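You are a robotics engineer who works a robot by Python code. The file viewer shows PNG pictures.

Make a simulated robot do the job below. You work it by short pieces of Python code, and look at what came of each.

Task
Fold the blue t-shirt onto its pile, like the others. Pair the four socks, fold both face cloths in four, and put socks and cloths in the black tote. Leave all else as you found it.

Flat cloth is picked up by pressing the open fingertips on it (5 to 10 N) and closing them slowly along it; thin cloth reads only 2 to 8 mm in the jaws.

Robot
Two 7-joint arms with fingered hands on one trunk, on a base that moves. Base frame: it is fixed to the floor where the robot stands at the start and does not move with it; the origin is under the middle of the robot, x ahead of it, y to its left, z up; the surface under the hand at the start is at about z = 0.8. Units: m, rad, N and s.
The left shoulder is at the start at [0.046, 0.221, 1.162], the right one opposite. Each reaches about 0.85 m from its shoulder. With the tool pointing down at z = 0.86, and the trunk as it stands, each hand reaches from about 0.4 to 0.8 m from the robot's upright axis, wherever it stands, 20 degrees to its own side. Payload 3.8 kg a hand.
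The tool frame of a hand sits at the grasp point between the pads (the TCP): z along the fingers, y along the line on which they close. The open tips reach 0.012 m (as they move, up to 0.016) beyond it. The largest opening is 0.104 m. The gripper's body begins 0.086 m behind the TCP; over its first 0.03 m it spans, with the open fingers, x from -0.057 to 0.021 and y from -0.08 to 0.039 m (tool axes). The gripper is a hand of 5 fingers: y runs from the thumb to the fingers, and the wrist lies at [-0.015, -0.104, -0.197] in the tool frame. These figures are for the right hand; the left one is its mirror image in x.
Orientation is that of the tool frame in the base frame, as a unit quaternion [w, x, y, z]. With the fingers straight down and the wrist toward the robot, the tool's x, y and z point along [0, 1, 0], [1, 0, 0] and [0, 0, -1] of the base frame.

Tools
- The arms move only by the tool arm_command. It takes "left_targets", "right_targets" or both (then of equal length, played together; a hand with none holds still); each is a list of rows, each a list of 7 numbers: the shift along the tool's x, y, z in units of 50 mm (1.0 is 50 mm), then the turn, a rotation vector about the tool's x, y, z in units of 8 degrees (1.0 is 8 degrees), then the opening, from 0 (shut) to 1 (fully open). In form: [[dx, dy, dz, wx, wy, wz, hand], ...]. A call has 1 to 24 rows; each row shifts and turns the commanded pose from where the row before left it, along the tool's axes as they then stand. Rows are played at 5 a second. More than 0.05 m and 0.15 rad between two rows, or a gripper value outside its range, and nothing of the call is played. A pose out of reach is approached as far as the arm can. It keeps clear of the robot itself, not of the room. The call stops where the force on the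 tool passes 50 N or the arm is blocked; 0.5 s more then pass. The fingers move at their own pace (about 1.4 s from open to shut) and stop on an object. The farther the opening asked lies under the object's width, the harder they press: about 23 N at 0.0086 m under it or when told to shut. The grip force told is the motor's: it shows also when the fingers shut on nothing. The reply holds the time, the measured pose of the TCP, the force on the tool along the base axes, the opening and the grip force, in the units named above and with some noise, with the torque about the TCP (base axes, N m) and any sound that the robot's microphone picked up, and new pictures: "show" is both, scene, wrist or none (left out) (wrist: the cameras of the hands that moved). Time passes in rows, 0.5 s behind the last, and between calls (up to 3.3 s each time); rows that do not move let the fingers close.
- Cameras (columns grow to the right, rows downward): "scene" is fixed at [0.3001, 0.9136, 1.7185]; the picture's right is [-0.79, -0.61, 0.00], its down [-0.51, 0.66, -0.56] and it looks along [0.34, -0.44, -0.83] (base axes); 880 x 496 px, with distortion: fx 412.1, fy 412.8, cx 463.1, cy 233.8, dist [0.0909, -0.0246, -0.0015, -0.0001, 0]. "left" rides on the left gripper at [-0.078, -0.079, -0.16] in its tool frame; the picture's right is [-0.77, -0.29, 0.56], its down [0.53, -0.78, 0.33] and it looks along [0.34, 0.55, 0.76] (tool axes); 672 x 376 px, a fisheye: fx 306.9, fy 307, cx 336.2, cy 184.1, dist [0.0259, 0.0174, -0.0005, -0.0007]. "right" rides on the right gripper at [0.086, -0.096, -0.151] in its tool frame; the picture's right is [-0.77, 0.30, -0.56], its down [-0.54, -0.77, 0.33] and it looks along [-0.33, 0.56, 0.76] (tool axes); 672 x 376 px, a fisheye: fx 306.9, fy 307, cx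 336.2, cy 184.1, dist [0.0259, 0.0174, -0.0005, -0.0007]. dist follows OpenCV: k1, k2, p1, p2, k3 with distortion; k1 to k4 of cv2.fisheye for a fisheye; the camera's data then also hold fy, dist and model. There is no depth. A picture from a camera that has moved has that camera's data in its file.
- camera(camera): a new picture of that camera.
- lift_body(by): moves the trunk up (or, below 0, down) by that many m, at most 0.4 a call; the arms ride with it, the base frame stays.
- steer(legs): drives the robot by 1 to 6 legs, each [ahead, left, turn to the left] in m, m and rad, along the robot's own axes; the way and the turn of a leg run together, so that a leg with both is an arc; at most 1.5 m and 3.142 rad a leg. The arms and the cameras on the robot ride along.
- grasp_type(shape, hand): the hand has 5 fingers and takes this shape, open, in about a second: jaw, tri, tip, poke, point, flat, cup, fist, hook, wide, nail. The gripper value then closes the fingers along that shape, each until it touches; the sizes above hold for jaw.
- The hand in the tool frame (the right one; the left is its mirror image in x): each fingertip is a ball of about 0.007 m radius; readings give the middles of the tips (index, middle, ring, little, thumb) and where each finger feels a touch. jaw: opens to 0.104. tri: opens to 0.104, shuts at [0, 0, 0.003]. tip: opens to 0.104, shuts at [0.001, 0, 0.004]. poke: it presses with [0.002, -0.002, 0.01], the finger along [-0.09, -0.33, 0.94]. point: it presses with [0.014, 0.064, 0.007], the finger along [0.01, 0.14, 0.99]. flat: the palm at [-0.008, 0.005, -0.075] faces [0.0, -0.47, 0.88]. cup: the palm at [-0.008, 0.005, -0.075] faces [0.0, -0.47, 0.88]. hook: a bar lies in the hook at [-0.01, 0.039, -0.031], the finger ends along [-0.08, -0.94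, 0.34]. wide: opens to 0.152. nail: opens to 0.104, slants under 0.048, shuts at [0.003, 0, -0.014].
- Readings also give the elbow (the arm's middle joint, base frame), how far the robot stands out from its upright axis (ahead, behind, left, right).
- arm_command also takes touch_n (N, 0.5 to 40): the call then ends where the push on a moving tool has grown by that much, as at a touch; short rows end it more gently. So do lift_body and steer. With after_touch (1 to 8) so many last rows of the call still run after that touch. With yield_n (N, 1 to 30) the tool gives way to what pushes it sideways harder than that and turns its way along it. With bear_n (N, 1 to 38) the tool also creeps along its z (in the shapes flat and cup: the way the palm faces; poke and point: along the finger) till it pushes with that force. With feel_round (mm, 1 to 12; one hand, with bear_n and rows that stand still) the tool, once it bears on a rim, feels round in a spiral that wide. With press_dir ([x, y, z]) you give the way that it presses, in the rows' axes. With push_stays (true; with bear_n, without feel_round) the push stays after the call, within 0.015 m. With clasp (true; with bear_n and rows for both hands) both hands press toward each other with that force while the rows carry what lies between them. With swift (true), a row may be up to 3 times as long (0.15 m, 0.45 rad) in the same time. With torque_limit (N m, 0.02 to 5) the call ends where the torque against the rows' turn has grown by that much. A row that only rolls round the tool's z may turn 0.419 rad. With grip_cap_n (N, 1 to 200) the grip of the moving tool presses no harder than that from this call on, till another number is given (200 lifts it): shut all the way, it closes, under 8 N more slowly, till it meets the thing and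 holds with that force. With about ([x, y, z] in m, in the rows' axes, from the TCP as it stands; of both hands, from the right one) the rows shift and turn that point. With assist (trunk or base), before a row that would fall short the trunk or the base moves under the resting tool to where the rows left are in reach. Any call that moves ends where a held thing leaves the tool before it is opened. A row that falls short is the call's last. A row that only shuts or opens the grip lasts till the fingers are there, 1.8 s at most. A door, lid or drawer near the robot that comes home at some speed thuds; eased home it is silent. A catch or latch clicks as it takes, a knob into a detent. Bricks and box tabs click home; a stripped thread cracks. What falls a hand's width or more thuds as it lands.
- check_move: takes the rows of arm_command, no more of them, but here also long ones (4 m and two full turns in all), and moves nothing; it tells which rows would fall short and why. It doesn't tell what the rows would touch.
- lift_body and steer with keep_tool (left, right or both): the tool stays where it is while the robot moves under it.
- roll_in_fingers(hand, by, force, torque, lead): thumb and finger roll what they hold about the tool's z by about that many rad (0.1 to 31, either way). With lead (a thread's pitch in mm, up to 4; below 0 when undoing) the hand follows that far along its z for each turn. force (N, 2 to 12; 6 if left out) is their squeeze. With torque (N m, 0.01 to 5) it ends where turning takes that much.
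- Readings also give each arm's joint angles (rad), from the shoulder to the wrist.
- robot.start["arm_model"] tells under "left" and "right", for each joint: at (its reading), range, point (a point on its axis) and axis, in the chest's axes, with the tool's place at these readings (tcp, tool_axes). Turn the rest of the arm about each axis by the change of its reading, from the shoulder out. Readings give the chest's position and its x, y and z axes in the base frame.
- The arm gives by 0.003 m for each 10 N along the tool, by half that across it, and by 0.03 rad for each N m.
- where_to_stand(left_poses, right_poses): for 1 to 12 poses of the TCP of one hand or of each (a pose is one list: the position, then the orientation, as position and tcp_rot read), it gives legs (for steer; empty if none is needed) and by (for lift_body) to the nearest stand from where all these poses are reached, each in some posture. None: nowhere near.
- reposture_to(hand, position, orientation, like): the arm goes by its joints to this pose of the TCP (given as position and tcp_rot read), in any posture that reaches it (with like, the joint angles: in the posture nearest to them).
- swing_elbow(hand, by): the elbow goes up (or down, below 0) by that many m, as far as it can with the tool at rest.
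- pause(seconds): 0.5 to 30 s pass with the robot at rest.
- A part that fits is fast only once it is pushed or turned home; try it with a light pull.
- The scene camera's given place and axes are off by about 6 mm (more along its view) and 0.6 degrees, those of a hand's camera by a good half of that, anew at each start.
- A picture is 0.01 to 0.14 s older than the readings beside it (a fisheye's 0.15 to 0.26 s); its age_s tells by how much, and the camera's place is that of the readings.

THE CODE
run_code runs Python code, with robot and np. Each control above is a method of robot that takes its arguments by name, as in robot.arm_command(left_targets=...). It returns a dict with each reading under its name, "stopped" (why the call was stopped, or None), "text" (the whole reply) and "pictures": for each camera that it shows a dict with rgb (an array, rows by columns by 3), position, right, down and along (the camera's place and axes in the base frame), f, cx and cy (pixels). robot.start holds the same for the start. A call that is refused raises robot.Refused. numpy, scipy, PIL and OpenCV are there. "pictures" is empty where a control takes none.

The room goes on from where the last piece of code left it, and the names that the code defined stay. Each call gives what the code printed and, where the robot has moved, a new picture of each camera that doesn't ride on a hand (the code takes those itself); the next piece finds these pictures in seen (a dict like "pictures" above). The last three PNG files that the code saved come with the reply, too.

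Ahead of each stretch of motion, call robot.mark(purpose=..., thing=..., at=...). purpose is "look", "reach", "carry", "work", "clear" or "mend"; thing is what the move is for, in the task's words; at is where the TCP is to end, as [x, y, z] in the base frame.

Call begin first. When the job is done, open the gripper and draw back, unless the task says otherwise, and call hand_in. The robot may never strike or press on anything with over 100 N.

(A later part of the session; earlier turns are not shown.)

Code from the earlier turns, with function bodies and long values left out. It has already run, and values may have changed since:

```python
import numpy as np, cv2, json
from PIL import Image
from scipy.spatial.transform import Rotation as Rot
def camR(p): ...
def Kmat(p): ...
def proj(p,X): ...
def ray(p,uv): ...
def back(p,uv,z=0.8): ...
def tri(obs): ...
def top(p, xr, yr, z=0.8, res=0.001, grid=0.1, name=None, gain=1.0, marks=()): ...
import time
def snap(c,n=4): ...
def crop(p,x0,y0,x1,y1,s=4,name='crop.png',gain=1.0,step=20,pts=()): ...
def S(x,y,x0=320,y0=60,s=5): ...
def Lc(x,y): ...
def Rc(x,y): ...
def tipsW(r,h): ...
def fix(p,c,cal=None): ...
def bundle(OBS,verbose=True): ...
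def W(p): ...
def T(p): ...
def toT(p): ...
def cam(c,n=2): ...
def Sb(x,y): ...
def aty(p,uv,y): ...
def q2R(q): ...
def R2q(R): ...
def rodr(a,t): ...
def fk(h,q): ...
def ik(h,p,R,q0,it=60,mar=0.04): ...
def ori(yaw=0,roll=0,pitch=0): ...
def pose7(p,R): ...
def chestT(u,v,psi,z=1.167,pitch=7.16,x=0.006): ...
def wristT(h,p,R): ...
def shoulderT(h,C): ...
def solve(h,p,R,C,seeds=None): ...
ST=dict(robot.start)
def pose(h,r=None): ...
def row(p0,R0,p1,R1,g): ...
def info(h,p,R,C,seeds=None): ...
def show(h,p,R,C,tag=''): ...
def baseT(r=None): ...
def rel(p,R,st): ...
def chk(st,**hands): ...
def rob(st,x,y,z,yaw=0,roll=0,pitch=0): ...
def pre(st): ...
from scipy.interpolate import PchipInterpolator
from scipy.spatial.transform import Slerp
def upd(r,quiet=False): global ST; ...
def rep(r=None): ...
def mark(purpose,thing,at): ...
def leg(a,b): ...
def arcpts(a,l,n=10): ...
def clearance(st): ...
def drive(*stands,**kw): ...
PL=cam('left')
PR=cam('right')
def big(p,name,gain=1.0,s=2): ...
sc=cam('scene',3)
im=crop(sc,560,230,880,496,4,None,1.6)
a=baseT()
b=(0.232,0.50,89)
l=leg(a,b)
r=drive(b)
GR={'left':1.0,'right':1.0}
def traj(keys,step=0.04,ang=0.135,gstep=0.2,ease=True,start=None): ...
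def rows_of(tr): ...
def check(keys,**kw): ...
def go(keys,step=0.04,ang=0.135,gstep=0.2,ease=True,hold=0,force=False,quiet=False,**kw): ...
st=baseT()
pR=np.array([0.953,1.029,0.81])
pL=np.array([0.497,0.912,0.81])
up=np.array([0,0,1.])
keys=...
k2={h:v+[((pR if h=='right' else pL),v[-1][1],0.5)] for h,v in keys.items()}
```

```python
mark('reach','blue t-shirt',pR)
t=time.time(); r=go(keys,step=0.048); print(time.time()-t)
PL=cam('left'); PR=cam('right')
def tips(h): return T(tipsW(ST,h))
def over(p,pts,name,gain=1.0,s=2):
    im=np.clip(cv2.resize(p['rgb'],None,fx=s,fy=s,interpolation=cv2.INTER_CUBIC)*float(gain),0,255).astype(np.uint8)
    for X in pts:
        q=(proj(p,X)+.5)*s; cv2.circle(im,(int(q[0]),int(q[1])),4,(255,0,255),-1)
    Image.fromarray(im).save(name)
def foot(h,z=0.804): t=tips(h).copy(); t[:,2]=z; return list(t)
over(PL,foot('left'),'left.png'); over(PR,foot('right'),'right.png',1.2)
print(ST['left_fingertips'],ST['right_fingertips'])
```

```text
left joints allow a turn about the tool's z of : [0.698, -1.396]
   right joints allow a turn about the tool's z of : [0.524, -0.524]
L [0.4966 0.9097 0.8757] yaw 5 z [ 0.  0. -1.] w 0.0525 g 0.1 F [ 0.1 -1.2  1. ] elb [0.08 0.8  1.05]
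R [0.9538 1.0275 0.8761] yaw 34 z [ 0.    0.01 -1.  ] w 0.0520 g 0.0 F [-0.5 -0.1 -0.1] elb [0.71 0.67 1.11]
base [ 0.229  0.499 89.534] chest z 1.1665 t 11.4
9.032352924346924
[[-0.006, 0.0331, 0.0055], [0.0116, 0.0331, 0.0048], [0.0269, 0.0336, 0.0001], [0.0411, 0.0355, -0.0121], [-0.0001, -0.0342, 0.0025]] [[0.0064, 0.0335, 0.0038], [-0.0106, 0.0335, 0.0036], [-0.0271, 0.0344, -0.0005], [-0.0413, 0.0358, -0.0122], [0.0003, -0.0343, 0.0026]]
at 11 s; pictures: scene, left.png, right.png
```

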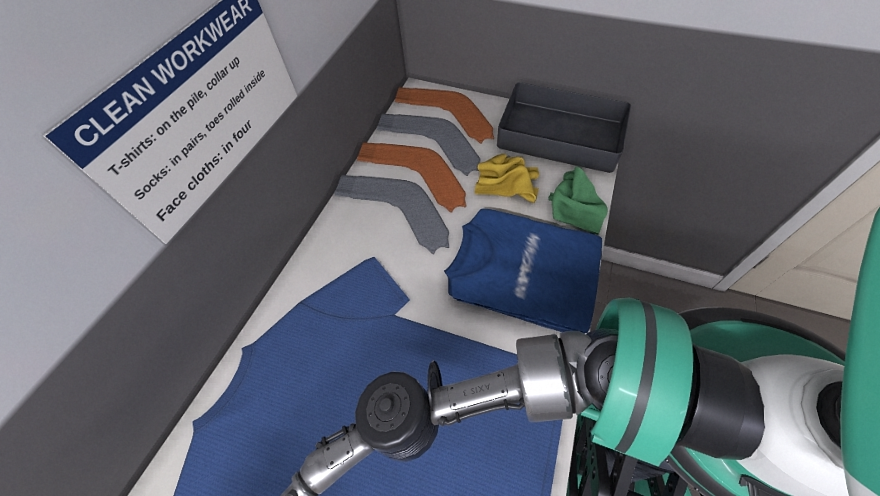

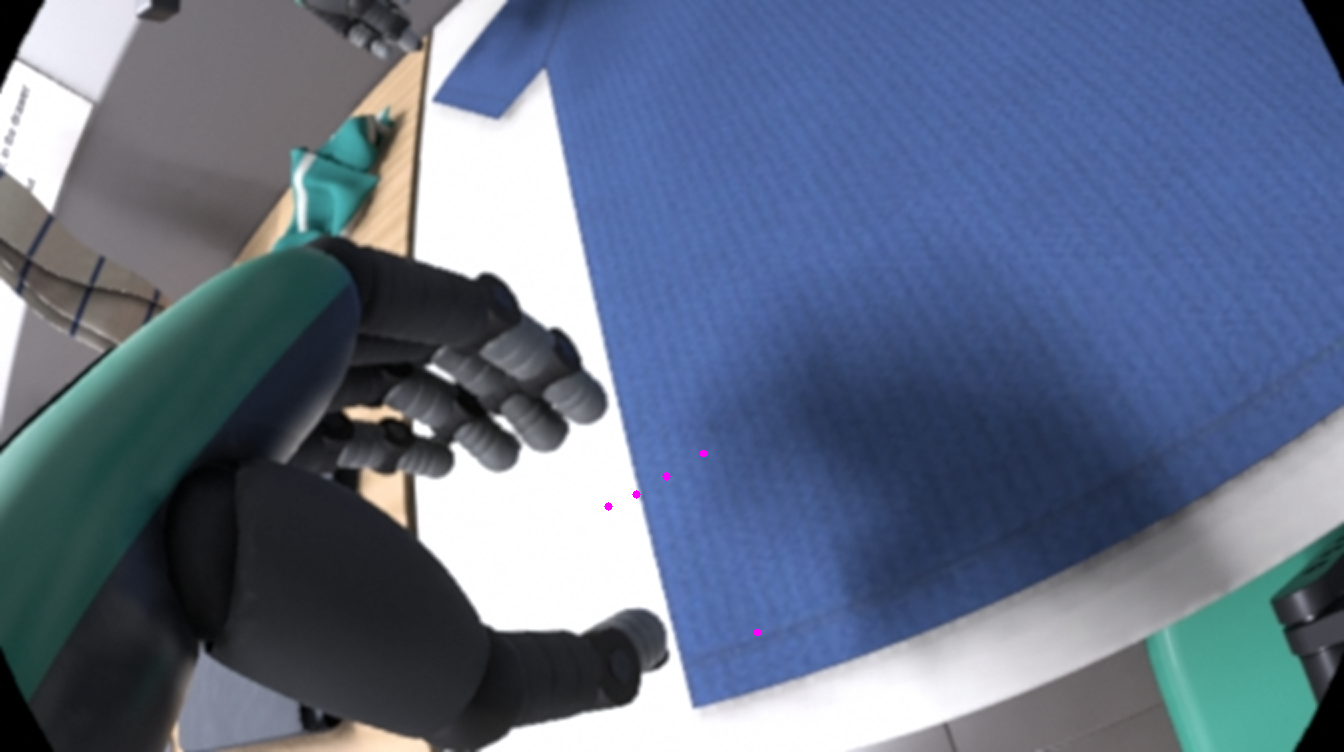

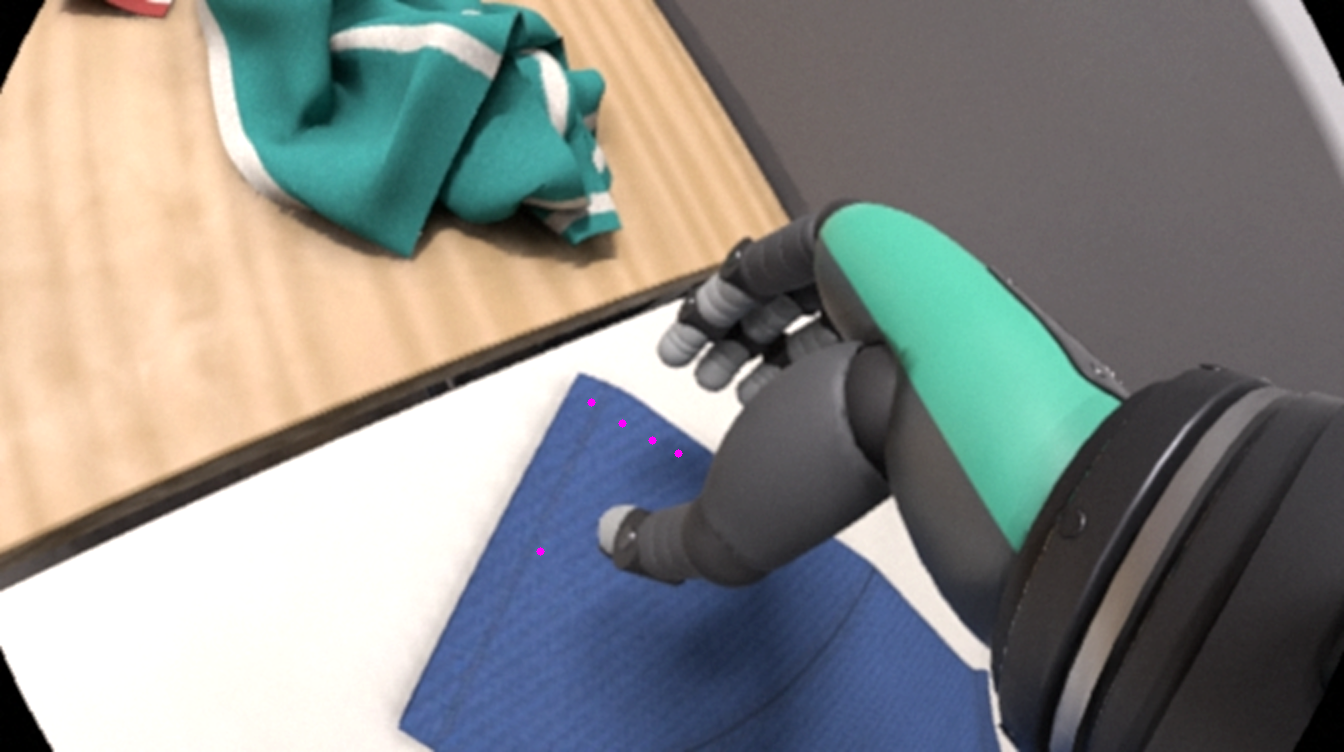

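```python
mark('reach','blue t-shirt',pR)
r=go(dict(right=[([0.953,1.029,0.823],ori(34),0.5)],left=[([0.497,0.913,0.823],ori(5),0.5)]),step=0.025,quiet=True)
def press(hs,N=7,n=5):
    return upd(robot.arm_command(bear_n=N,**{h+'_targets':[[0,0,0,0,0,0,GR[h]]]*n for h in hs}))
def close(hs,N=7,n=8,pre=0,post=2,to=0.0):
    kw={h+'_targets':[[0,0,0,0,0,0,GR[h]]]*pre+[[0,0,0,0,0,0,float(g)] for g in np.linspace(GR[h],to,n+1)[1:]]+[[0,0,0,0,0,0,to]]*post for h in hs}
    r=upd(robot.arm_command(bear_n=N,**kw) if N else robot.arm_command(**kw))
    for h in hs: GR[h]=to
    return r
mark('work','blue t-shirt',pR)
t=time.time()
r=press(['left','right'],7,5)
print(r['text'])
```

```text
left_mean force : [0.41, -1.11, 1.24]
   right_mean force : [-0.04, 0.0, 2.26]
   left joints allow a turn about the tool's z of : [0.524, -1.396]
   right joints allow a turn about the tool's z of : [0.349, -0.349]
L [0.4971 0.9123 0.816 ] yaw 5 z [ 0.  0. -1.] w 0.0525 g 0.1 F [-0.6 -1.2  2.9] elb [0.09 0.8  1.05]
R [0.9522 1.029  0.8145] yaw 34 z [-0.  0. -1.] w 0.0523 g 0.1 F [ 0.  -0.2  7. ] elb [0.68 0.7  1.08]
base [ 0.229  0.499 89.534] chest z 1.1681 t 13.8
time_s: 13.8
left_position: [0.1641, 1.0259, 0.816]
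left_tcp_rot: [0.001, 0.542, 0.84, 0.002]
left_force: [-0.2, -1.3, 2.9]
left_mean force: [0.41, -1.11, 1.24]
left_moment: [0.16, 0.17, 0.12]
left_width: 0.0525
left_grip_force: 0.1
left_shape: jaw
left_fingertips: [[-0.006, 0.0331, 0.0055], [0.0116, 0.0331, 0.0048], [0.0269, 0.0336, 0.0001], [0.0411, 0.0355, -0.0121], [-0.0001, -0.0342, 0.0025]]
left_joint angles: [1.29, -0.164, -1.536, 1.112, 1.325, -0.852, -0.26]
left_elbow: [-0.1871, 0.786, 1.0531]
right_position: [0.5541, 1.2878, 0.8145]
right_tcp_rot: [-0.002, 0.315, 0.949, 0.0]
right_force: [0.1, -0.2, 7.0]
right_mean force: [-0.04, 0.0, 2.26]
right_moment: [-0.03, -0.08, 0.06]
right_width: 0.0523
right_grip_force: 0.1
right_shape: jaw
right_fingertips: [[0.0064, 0.0335, 0.0038], [-0.0112, 0.0329, 0.004], [-0.0271, 0.0344, -0.0005], [-0.0413, 0.0358, -0.0122], [0.0003, -0.0343, 0.0026]]
right_joint angles: [1.164, 0.998, -1.042, 0.506, 1.019, -0.794, 0.606]
right_elbow: [0.409, 0.889, 1.085]
left joints allow a turn about the tool's z of: [0.524, -1.396]
right joints allow a turn about the tool's z of: [0.349, -0.349]
trunk travel left (down, up): [-0.239, 0.217]
robot x, y, heading: [0.0492, 0.5471, 1.903]
stands out: [0.58, 0.36, 0.33, 0.79]
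chest position: [0.0479, 0.5486, 1.1681]
chest axes: [[-0.326, 0.9374, -0.1228], [-0.9445, -0.3286, -0.0007], [-0.041, 0.1158, 0.9924]]
at 14 s; pictures: scene
```

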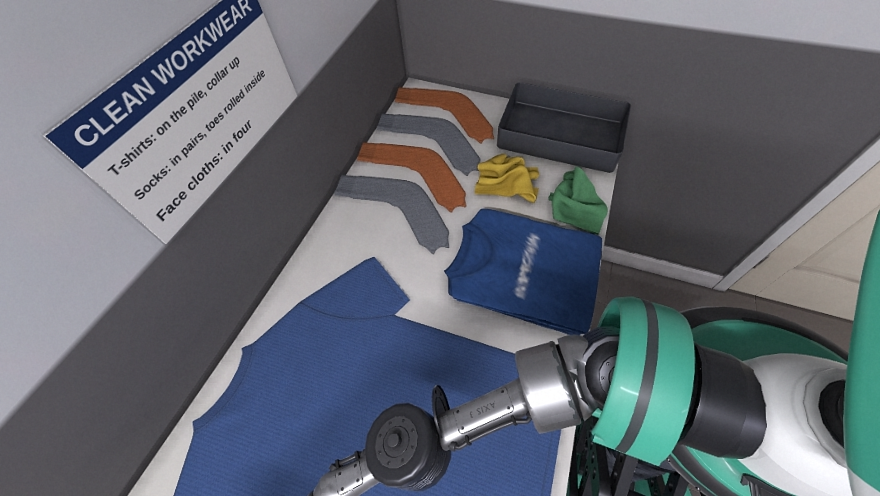

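```python
def level(h):
    t=tips(h); f=t[:2]; dz=t[4,2]-f[:,2].min(); d=np.linalg.norm(t[4,:2]-f[:,:2].mean(0))
    return -np.degrees(dz/d)
def pinch(hs,N=7,pre=4,n=8,post=2,lev=True,to=0.0):
    kw={}
    for h in hs:
        a=level(h)*0.8 if lev else 0
        kw[h+'_targets']=[[0,0,0,float(a/8),0,0,GR[h]]]+[[0,0,0,0,0,0,GR[h]]]*(pre-1)+[[0,0,0,0,0,0,float(g)] for g in np.linspace(GR[h],to,n+1)[1:]]+[[0,0,0,0,0,0,to]]*post
    r=upd(robot.arm_command(bear_n=N,**kw))
    for h in hs: GR[h]=to
    return r
print(level('left'),level('right'))
t=time.time(); r=pinch(['left','right']); print(time.time()-t)
PL=cam('left'); PR=cam('right'); big(PL,'left.png'); big(PR,'right.png',1.2)
print(ST['left_fingertips'],ST['right_fingertips'])
```

```text
-2.2991758663059643 -1.2962923061533116
   left_mean force : [0.97, -1.07, 6.7]
   right_mean force : [-0.37, -0.01, 6.69]
   left joints allow a turn about the tool's z of : [0.524, -1.396]
   right joints allow a turn about the tool's z of : [0.349, -0.349]
L [0.4977 0.9122 0.8141] yaw 5 z [ 0.04  0.   -1.  ] w 0.0090 g 23.3 F [-0.5 -1.3  8.1] elb [0.08 0.8  1.05]
R [0.9519 1.0288 0.8133] yaw 34 z [ 0.02  0.02 -1.  ] w 0.0107 g 23.1 F [-0.1 -0.2  7.5] elb [0.69 0.69 1.08]
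base [ 0.229  0.499 89.534] chest z 1.1678 t 19.1
89.92598032951355
[[-0.0063, 0.0136, 0.0042], [0.011, 0.0113, 0.0028], [0.0278, 0.0085, 0.0006], [0.043, 0.0106, -0.0119], [-0.0015, -0.0023, 0.0002]] [[0.0055, 0.0121, 0.0036], [-0.0103, 0.0106, 0.0019], [-0.0279, 0.009, 0.0007], [-0.0429, 0.0109, -0.0127], [0.0019, -0.0018, -0.0013]]
at 19 s; pictures: scene, left.png, right.png
```

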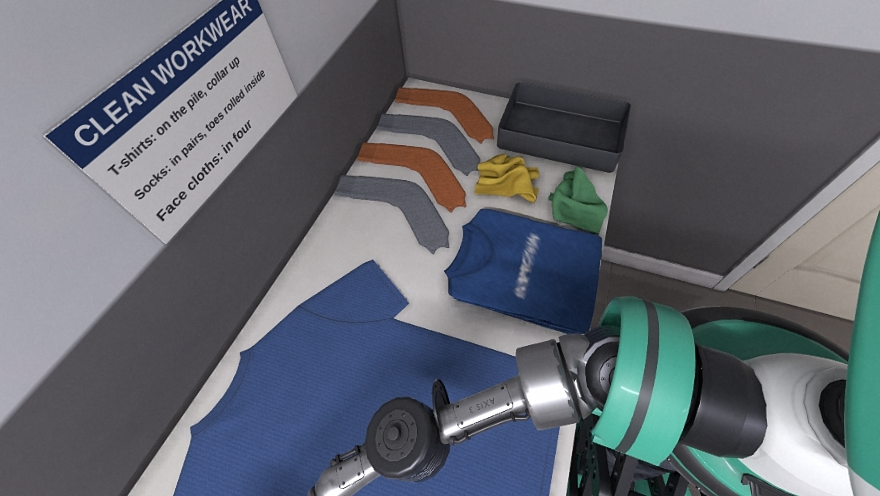

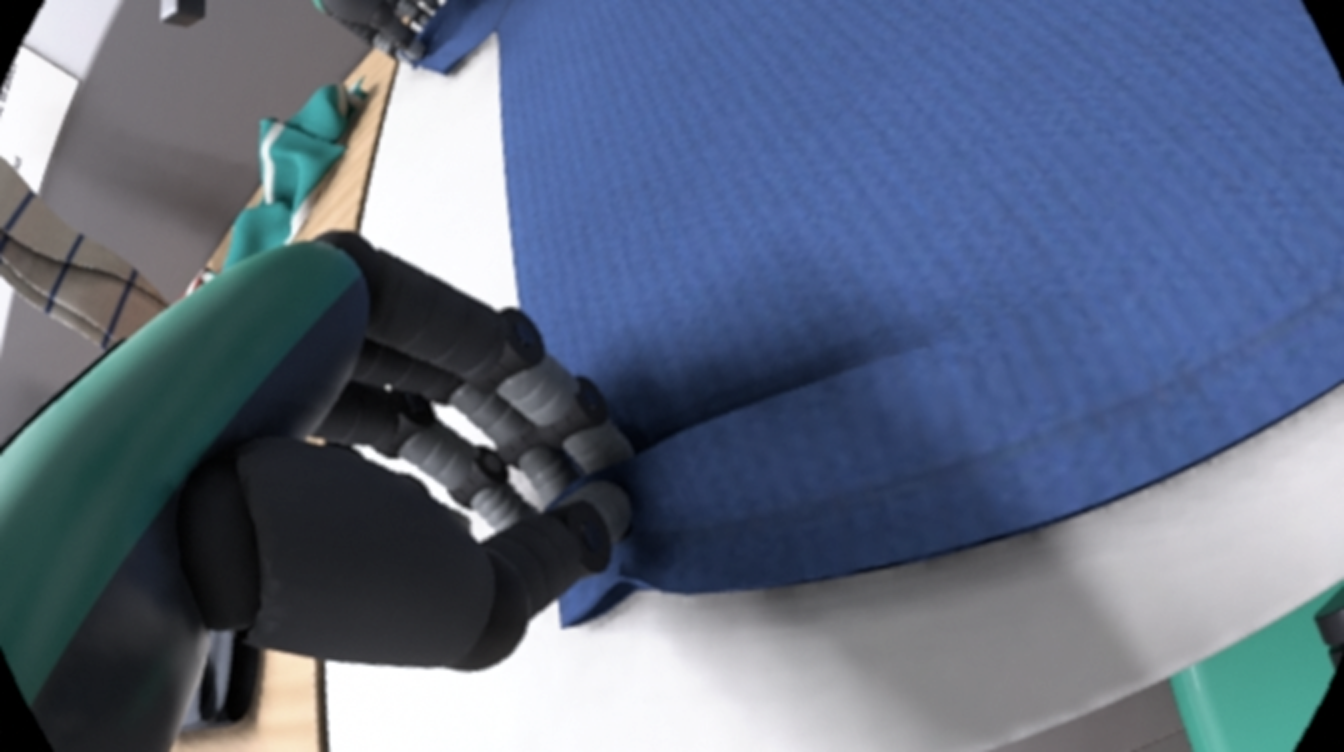

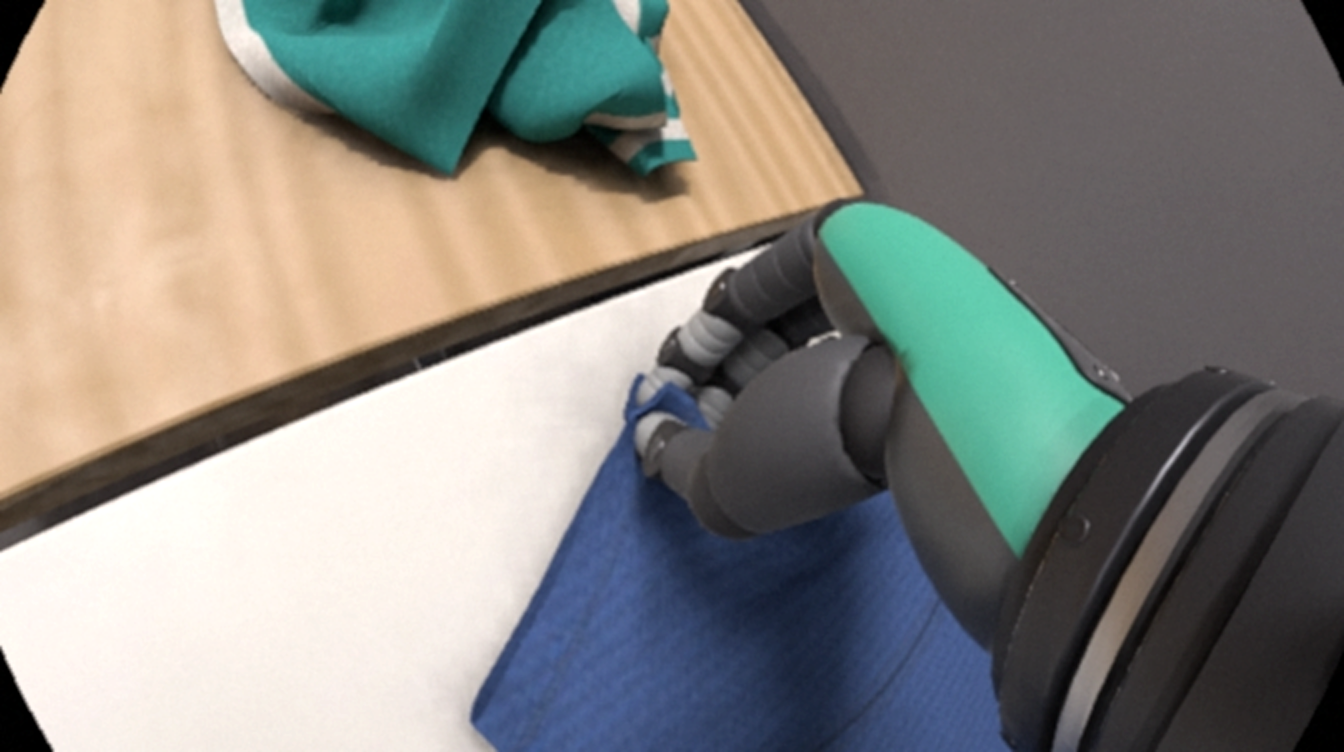

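```python
sc=cam('scene',2)
top(sc,(0.38,1.25),(0.0,1.0),z=0.804,res=0.001,name='top.png');
crop(PR,220,150,420,376,5,'a.png',1.3); crop(PL,230,170,470,340,5,'b.png',1.5);
```

```text
at 19 s; pictures: top.png, a.png, b.png
```

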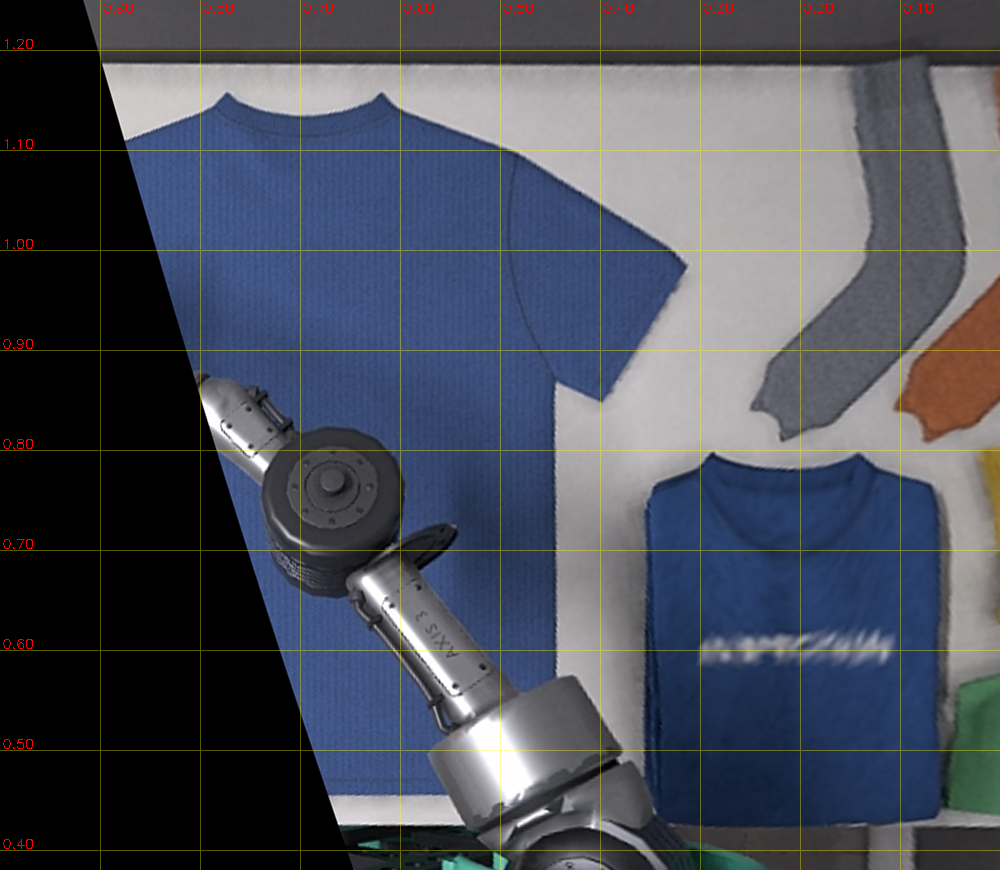

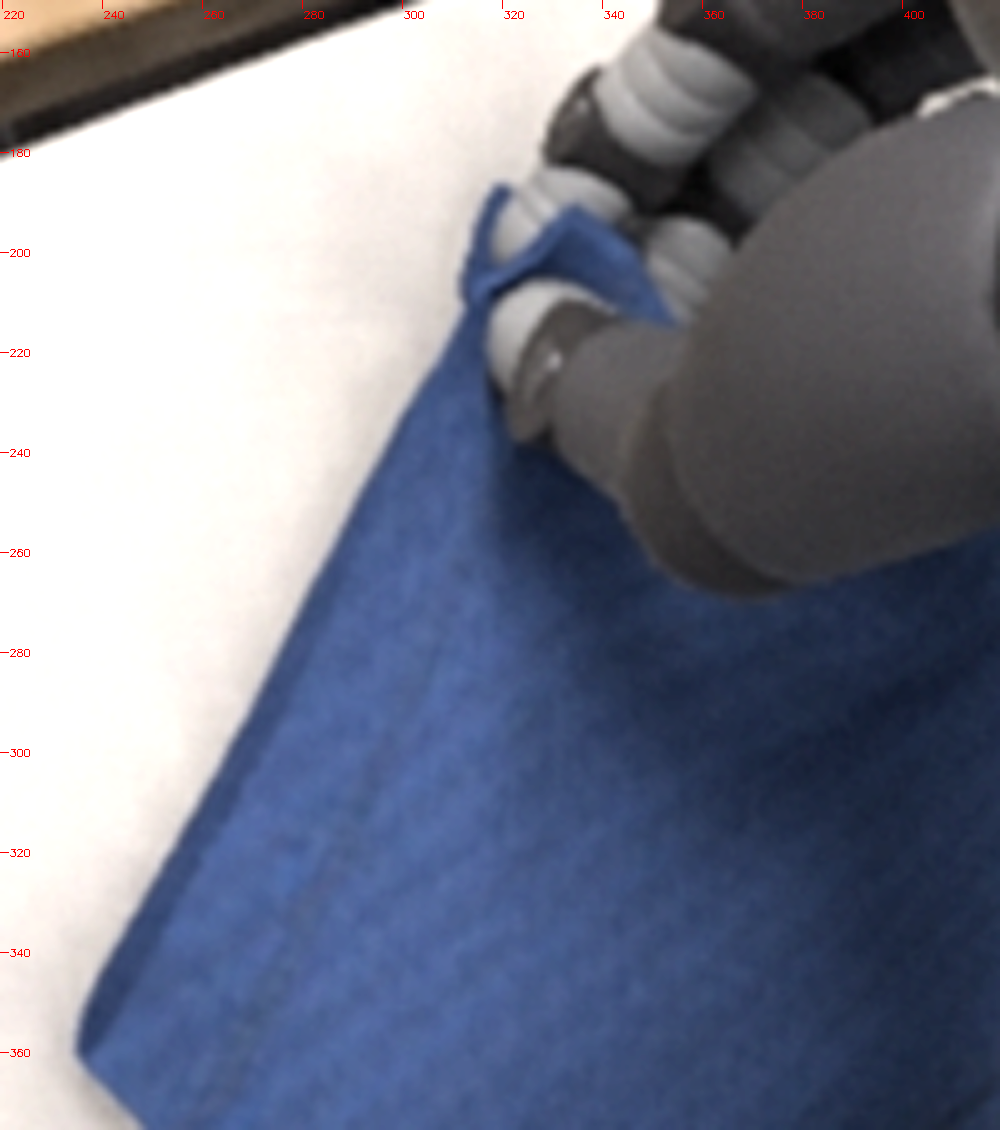

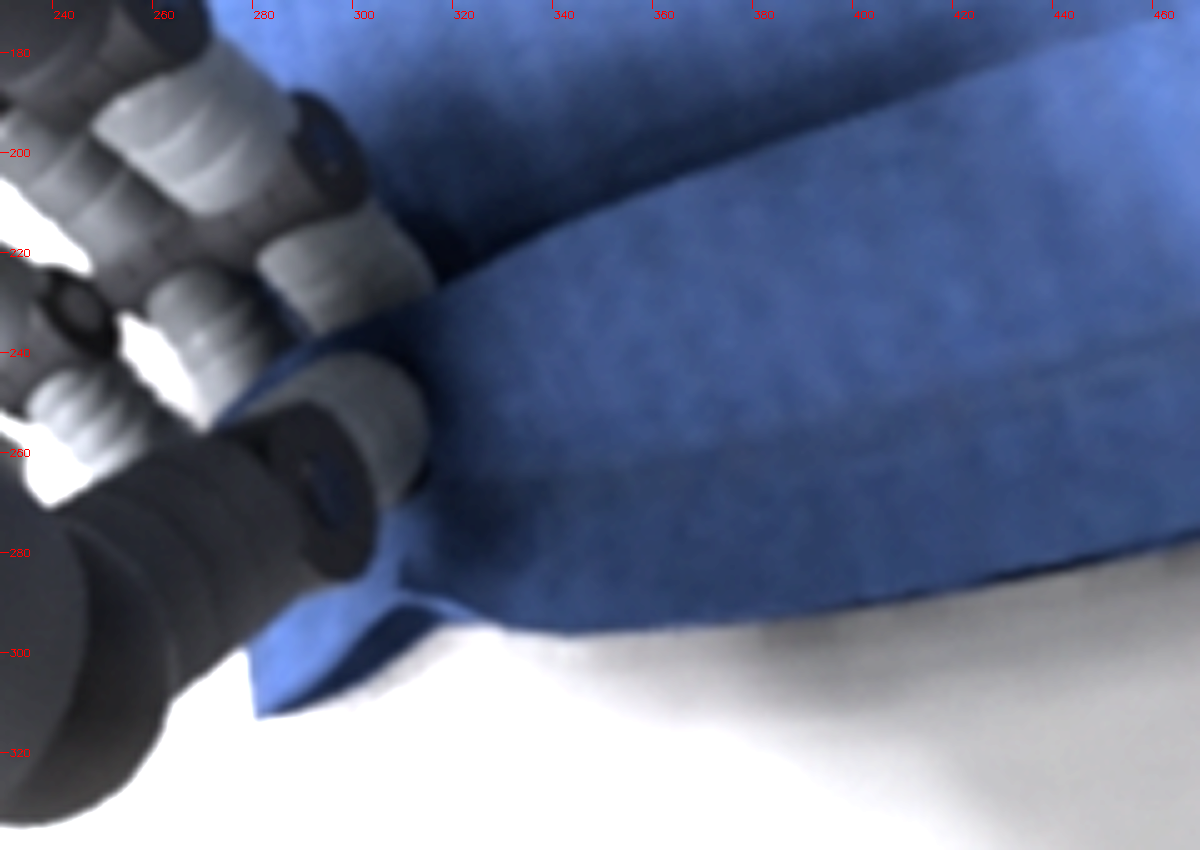

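```python
b0=baseT()
for dv in(0.0,0.07):
  st=(b0[0],b0[1]-dv,b0[2])
  for rl,rr in((30,40),(45,55),(55,65)):
    d=np.array([0,dv,0])
    k=dict(right=[([0.952,0.98,0.90],ori(30,10),0),([0.952,0.865,0.99],ori(22,28),0),(np.array([0.952,0.70,0.93])+d,ori(5,rr*0.8),0),(np.array([0.952,0.631,0.845])+d,ori(-8,rr),0)],
           left=[([0.497,0.897,0.85],ori(5,10),0),([0.497,0.865,0.88],ori(3,25),0),(np.array([0.497,0.775,0.865])+d,ori(0,rl*0.8),0),(np.array([0.497,0.748,0.832])+d,ori(0,rl),0)])
    print(dv,rl,rr,check(k))
```

```text
0.0 30 40 (15, 'every row is in reach')
0.0 45 55 (15, "left hand would fall short: row 14, 15 (row 14: the arm would meet the robot's body; short by 0.014 m and 0.052 rad; the last pose is in reach with the trunk moved by 0.05 m; with assist the robot looks for a place from which the rows are in reach)")
0.0 55 65 (15, "left hand would fall short: row 13, 14, 15 (row 13: the arm would meet the robot's body; short by 0.014 m and 0.07 rad; another posture of the arm reaches the last pose; with assist the robot looks for a place from which the rows are in reach)")
0.07 30 40 (13, 'every row is in reach')
0.07 45 55 (14, 'every row is in reach')
0.07 55 65 (14, 'every row is in reach')
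at 19 s; pictures: scene
```

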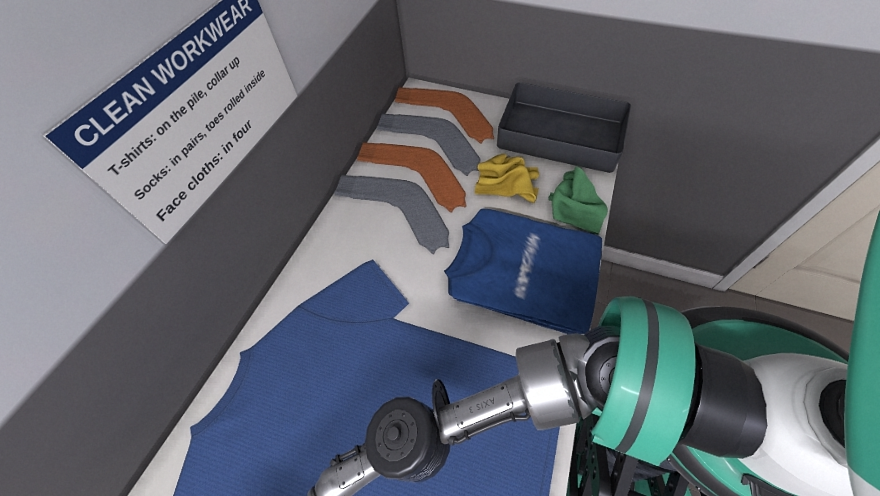

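```python
mark('work','blue t-shirt',[0.952,0.865,0.985])
k=dict(right=[([0.952,0.985,0.895],ori(30,10),0),([0.952,0.865,0.985],ori(20,35),0)],
       left=[([0.497,0.899,0.848],ori(5,10),0),([0.497,0.865,0.878],ori(3,30),0)])
t=time.time(); r=go(k,step=0.03,ang=0.1); print(time.time()-t)
def look(gl=1.0,gr=1.2):
    global PL,PR
    PL=cam('left'); PR=cam('right'); big(PL,'left.png',gl); big(PR,'right.png',gr)
look()
```

```text
left joints allow a turn about the tool's z of : [1.047, -1.222]
   right joints allow a turn about the tool's z of : [1.92, -0.175]
L [0.4968 0.8659 0.874 ] yaw 3 z [-0.03  0.5  -0.87] w 0.0066 g 22.9 F [ 0.7 -1.1  1.1] elb [0.07 0.81 1.06]
R [0.953  0.8662 0.9807] yaw 20 z [-0.2   0.53 -0.82] w 0.0051 g 22.8 F [-0.4  0.  -0.8] elb [0.72 0.46 1.24]
base [ 0.229  0.499 89.534] chest z 1.1677 t 21.7
55.22413396835327
at 22 s; pictures: scene, left.png, right.png
```

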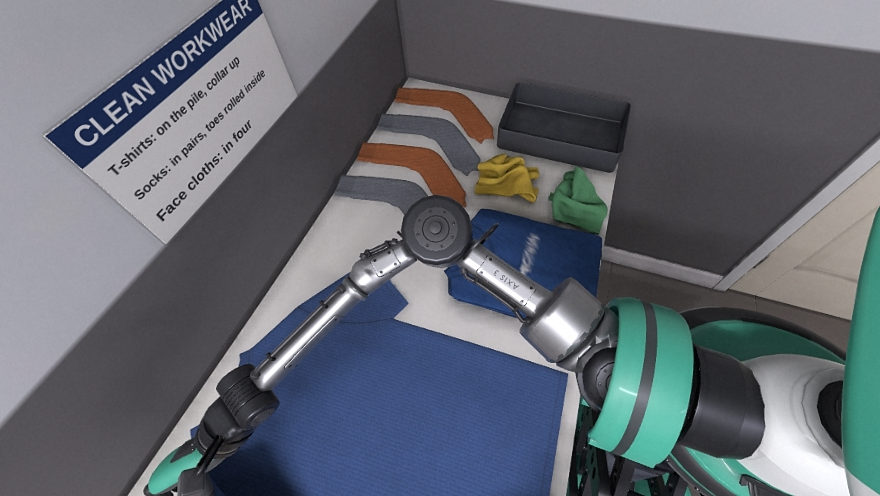

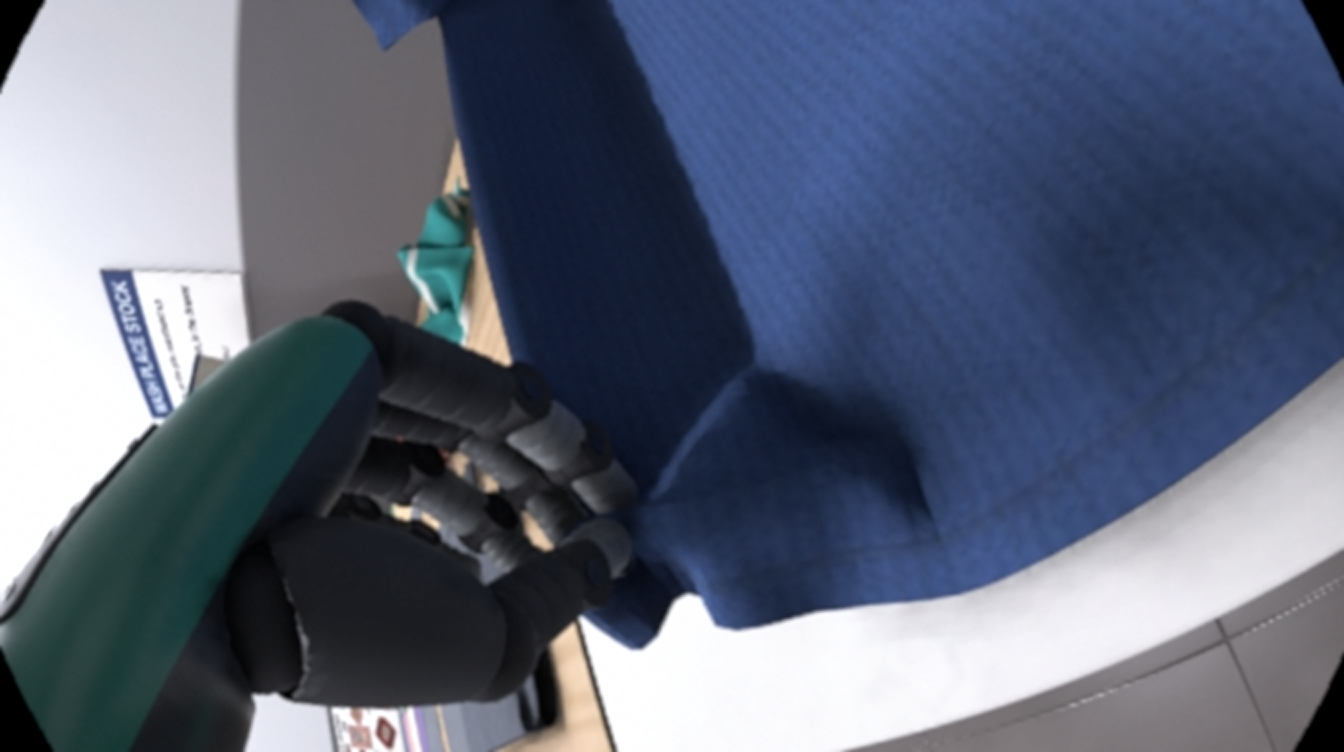

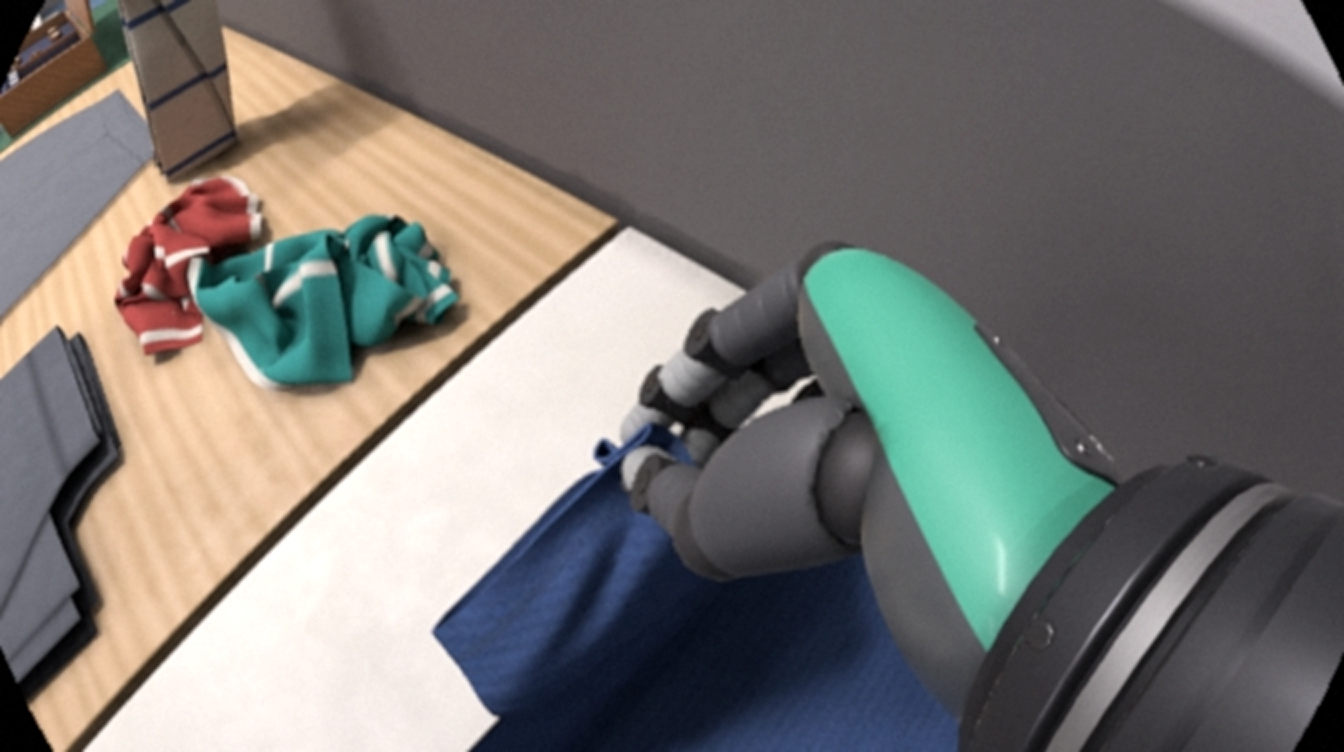

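```python
mark('work','blue t-shirt',[0.952,0.631,0.845])
t=time.time()
b0=baseT(); r=drive((b0[0]+0.003,b0[1]-0.065,b0[2]))
k=dict(right=[([0.952,0.70,0.935],ori(5,50),0),([0.952,0.633,0.85],ori(-10,62),0)],
       left=[([0.497,0.77,0.86],ori(0,44),0),([0.497,0.75,0.833],ori(0,52),0)])
r=go(k,step=0.025,ang=0.09); print(time.time()-t)
look()
```

```text
L [0.5006 0.8018 0.8737] yaw 3 z [-0.03  0.5  -0.87] w 0.0056 g 22.3 F [ 0.7 -1.4  1.9] elb [0.07 0.75 1.06]
R [0.9572 0.8013 0.9805] yaw 20 z [-0.2   0.53 -0.82] w 0.0051 g 22.8 F [-0.2  0.1 -1.2] elb [0.72 0.39 1.24]
base [ 0.235  0.431 89.82 ] chest z 1.1678 t 23.5
   left joints allow a turn about the tool's z of : [1.222, -0.873]
   right joints allow a turn about the tool's z of : [3.142, -3.142]
L [0.4971 0.7502 0.8332] yaw -0 z [ 0.    0.79 -0.61] w 0.0042 g 23.1 F [ 0.7 -1.4  2.4] elb [0.07 0.69 0.96]
R [0.9524 0.6305 0.8496] yaw -10 z [ 0.15  0.87 -0.47] w 0.0051 g 22.7 F [-0.4  0.3 -1.4] elb [0.73 0.41 1.24]
base [ 0.235  0.431 89.82 ] chest z 1.1681 t 26.9
120.15026998519897
at 27 s; pictures: scene, left.png, right.png
```

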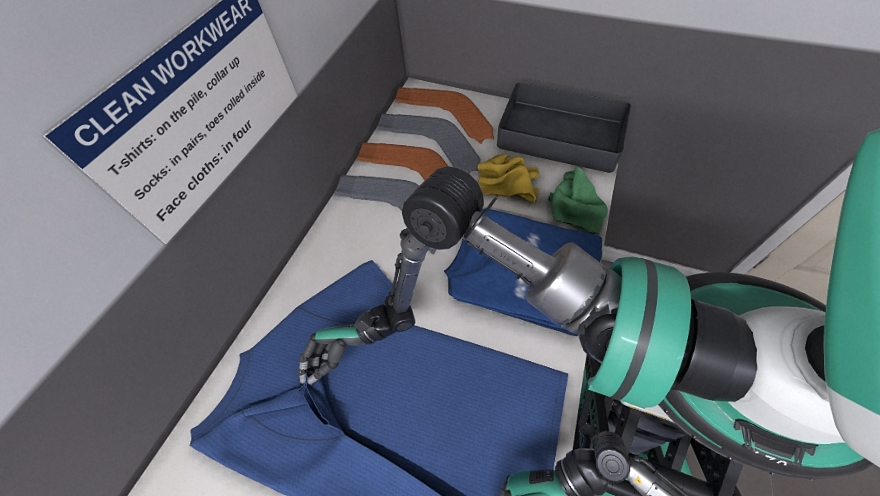

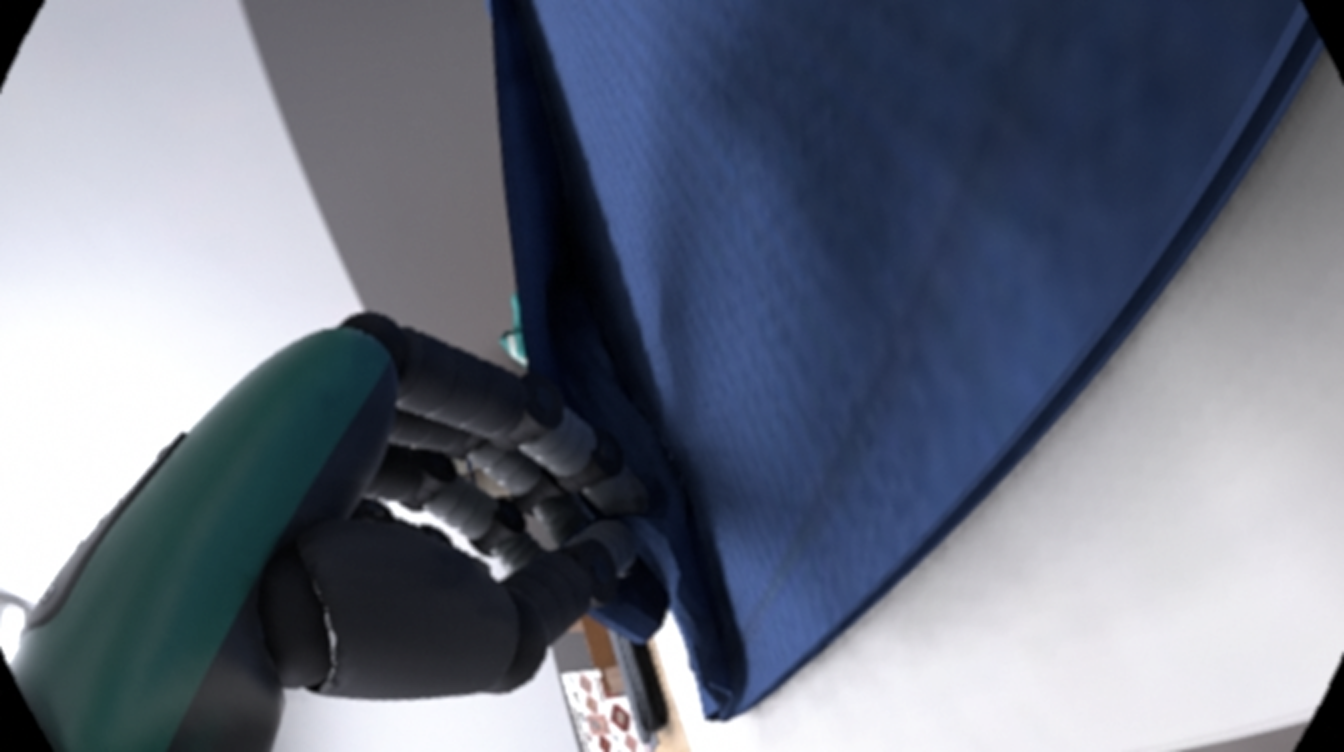

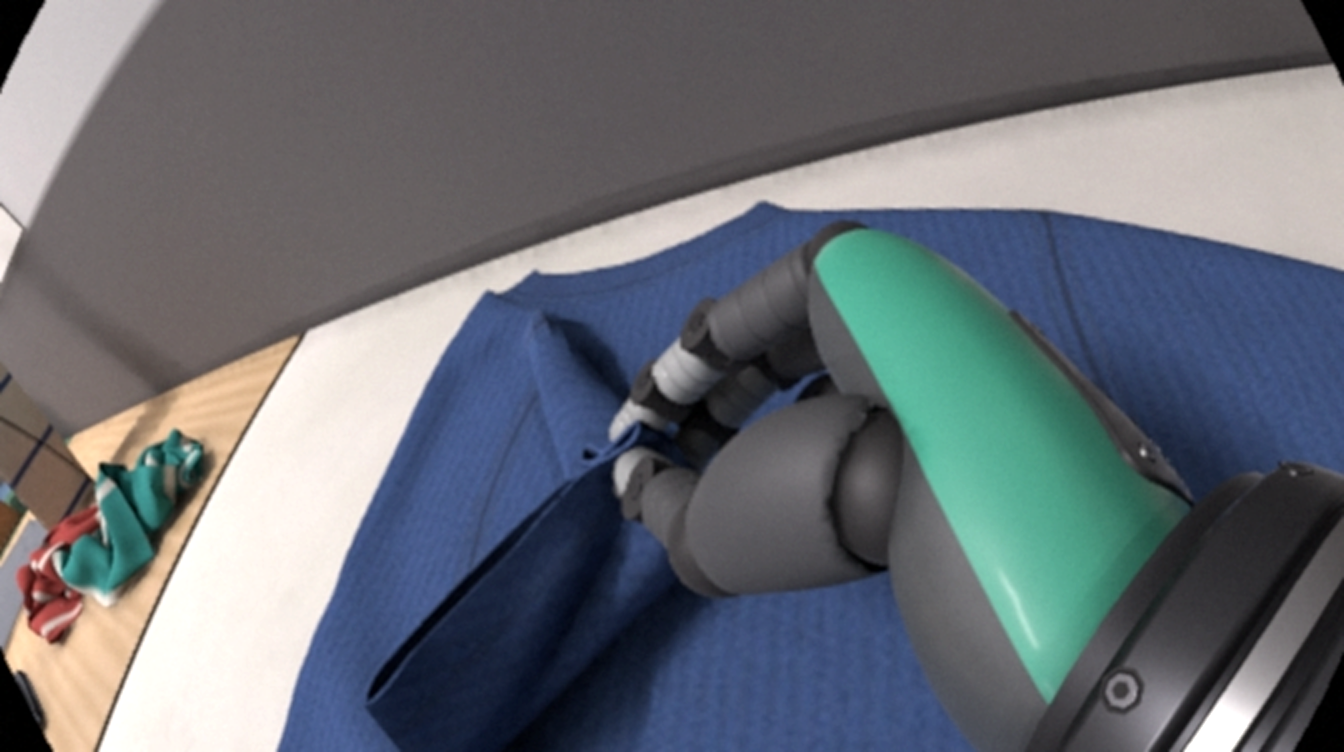

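```python
sc=cam('scene',2)
top(sc,(0.38,1.25),(0.2,1.0),z=0.806,res=0.001,name='top.png',gain=1.2);
top(PR,(0.7,1.25),(0.4,1.0),z=0.808,res=0.0008,name='a.png',gain=1.3);
top(PL,(0.4,0.8),(0.6,1.0),z=0.806,res=0.0006,name='b.png',gain=1.3,grid=0.05);
```

```text
at 27 s; pictures: top.png, a.png, b.png
```

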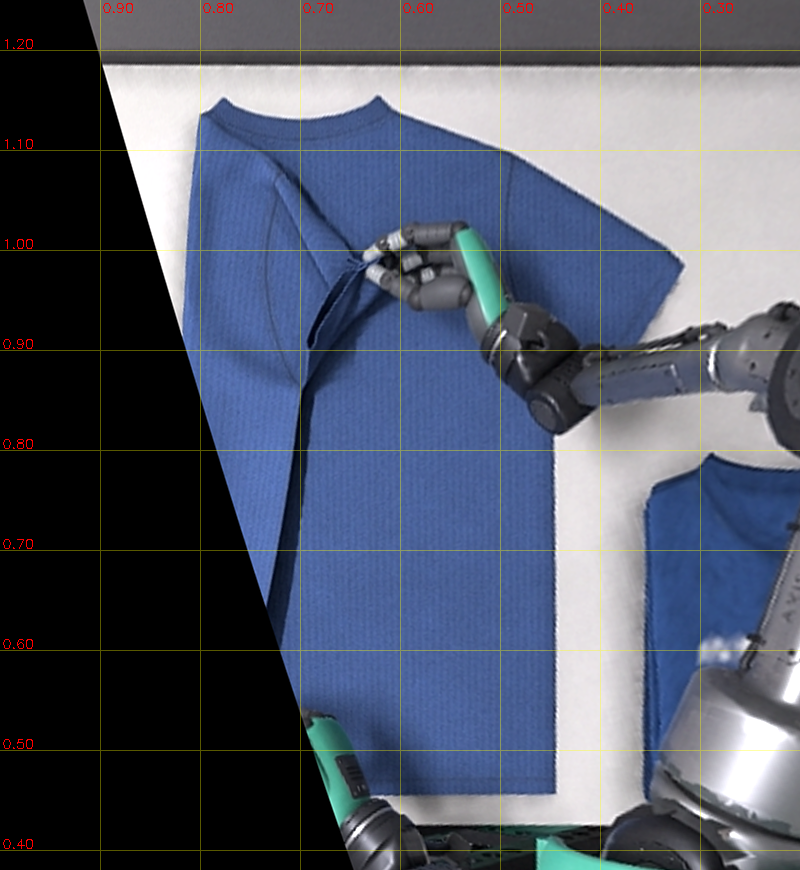

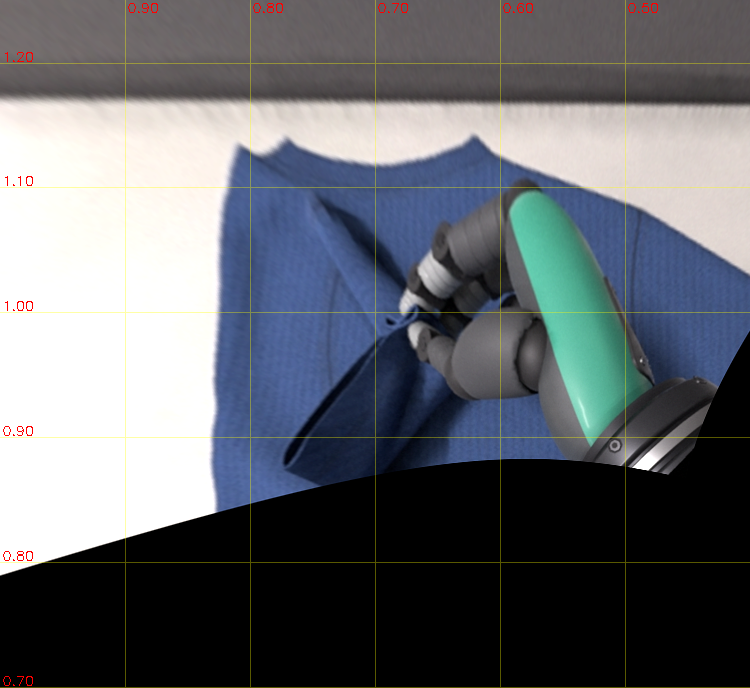

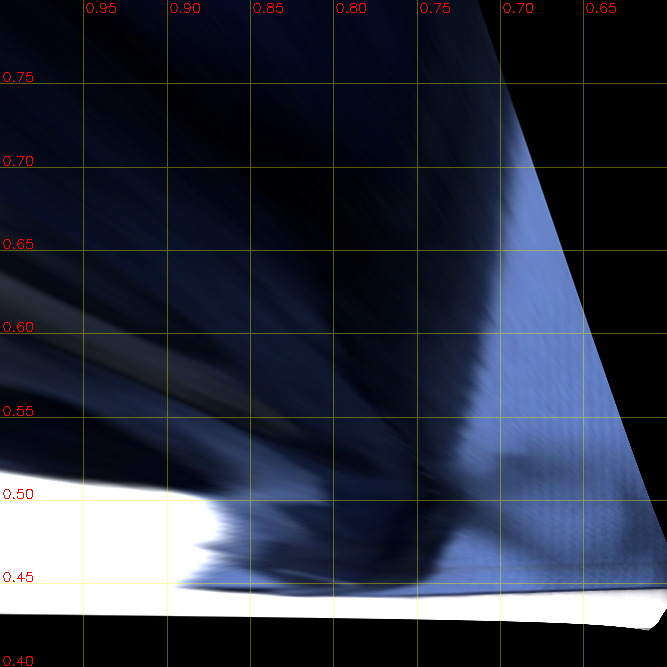

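```python
mark('work','blue t-shirt',[0.975,0.668,0.875])
k=dict(right=[([0.968,0.70,0.93],ori(0,68),0),([0.975,0.765,0.965],ori(0,74),0),([0.975,0.71,0.925],ori(0,80),0),([0.975,0.668,0.875],ori(0,84),0)],
       left=[([0.497,0.775,0.855],ori(0,52),0),([0.497,0.80,0.868],ori(0,52),0),([0.497,0.78,0.853],ori(0,54),0),([0.497,0.766,0.836],ori(0,55),0)])
t=time.time(); r=go(k,step=0.035,ang=0.1); print(time.time()-t)
look(); sc=cam('scene',2)
top(sc,(0.38,1.25),(0.2,1.0),z=0.806,res=0.001,name='top.png',gain=1.2);
```

```text
left joints allow a turn about the tool's z of : [1.222, -0.698]
   right joints allow a turn about the tool's z of : [0.873, -1.222]
L [0.4977 0.7647 0.8365] yaw 0 z [-0.01  0.82 -0.58] w 0.0042 g 23.3 F [ 0.9 -1.5  2.2] elb [0.07 0.65 0.93]
R [0.9749 0.6682 0.8757] yaw -0 z [ 0.01  0.99 -0.1 ] w 0.0051 g 23.2 F [-0.2 -0.2 -1.3] elb [0.74 0.44 1.18]
base [ 0.235  0.431 89.82 ] chest z 1.1678 t 30.5
72.22019386291504
at 31 s; pictures: scene, left.png, right.png, top.png
```

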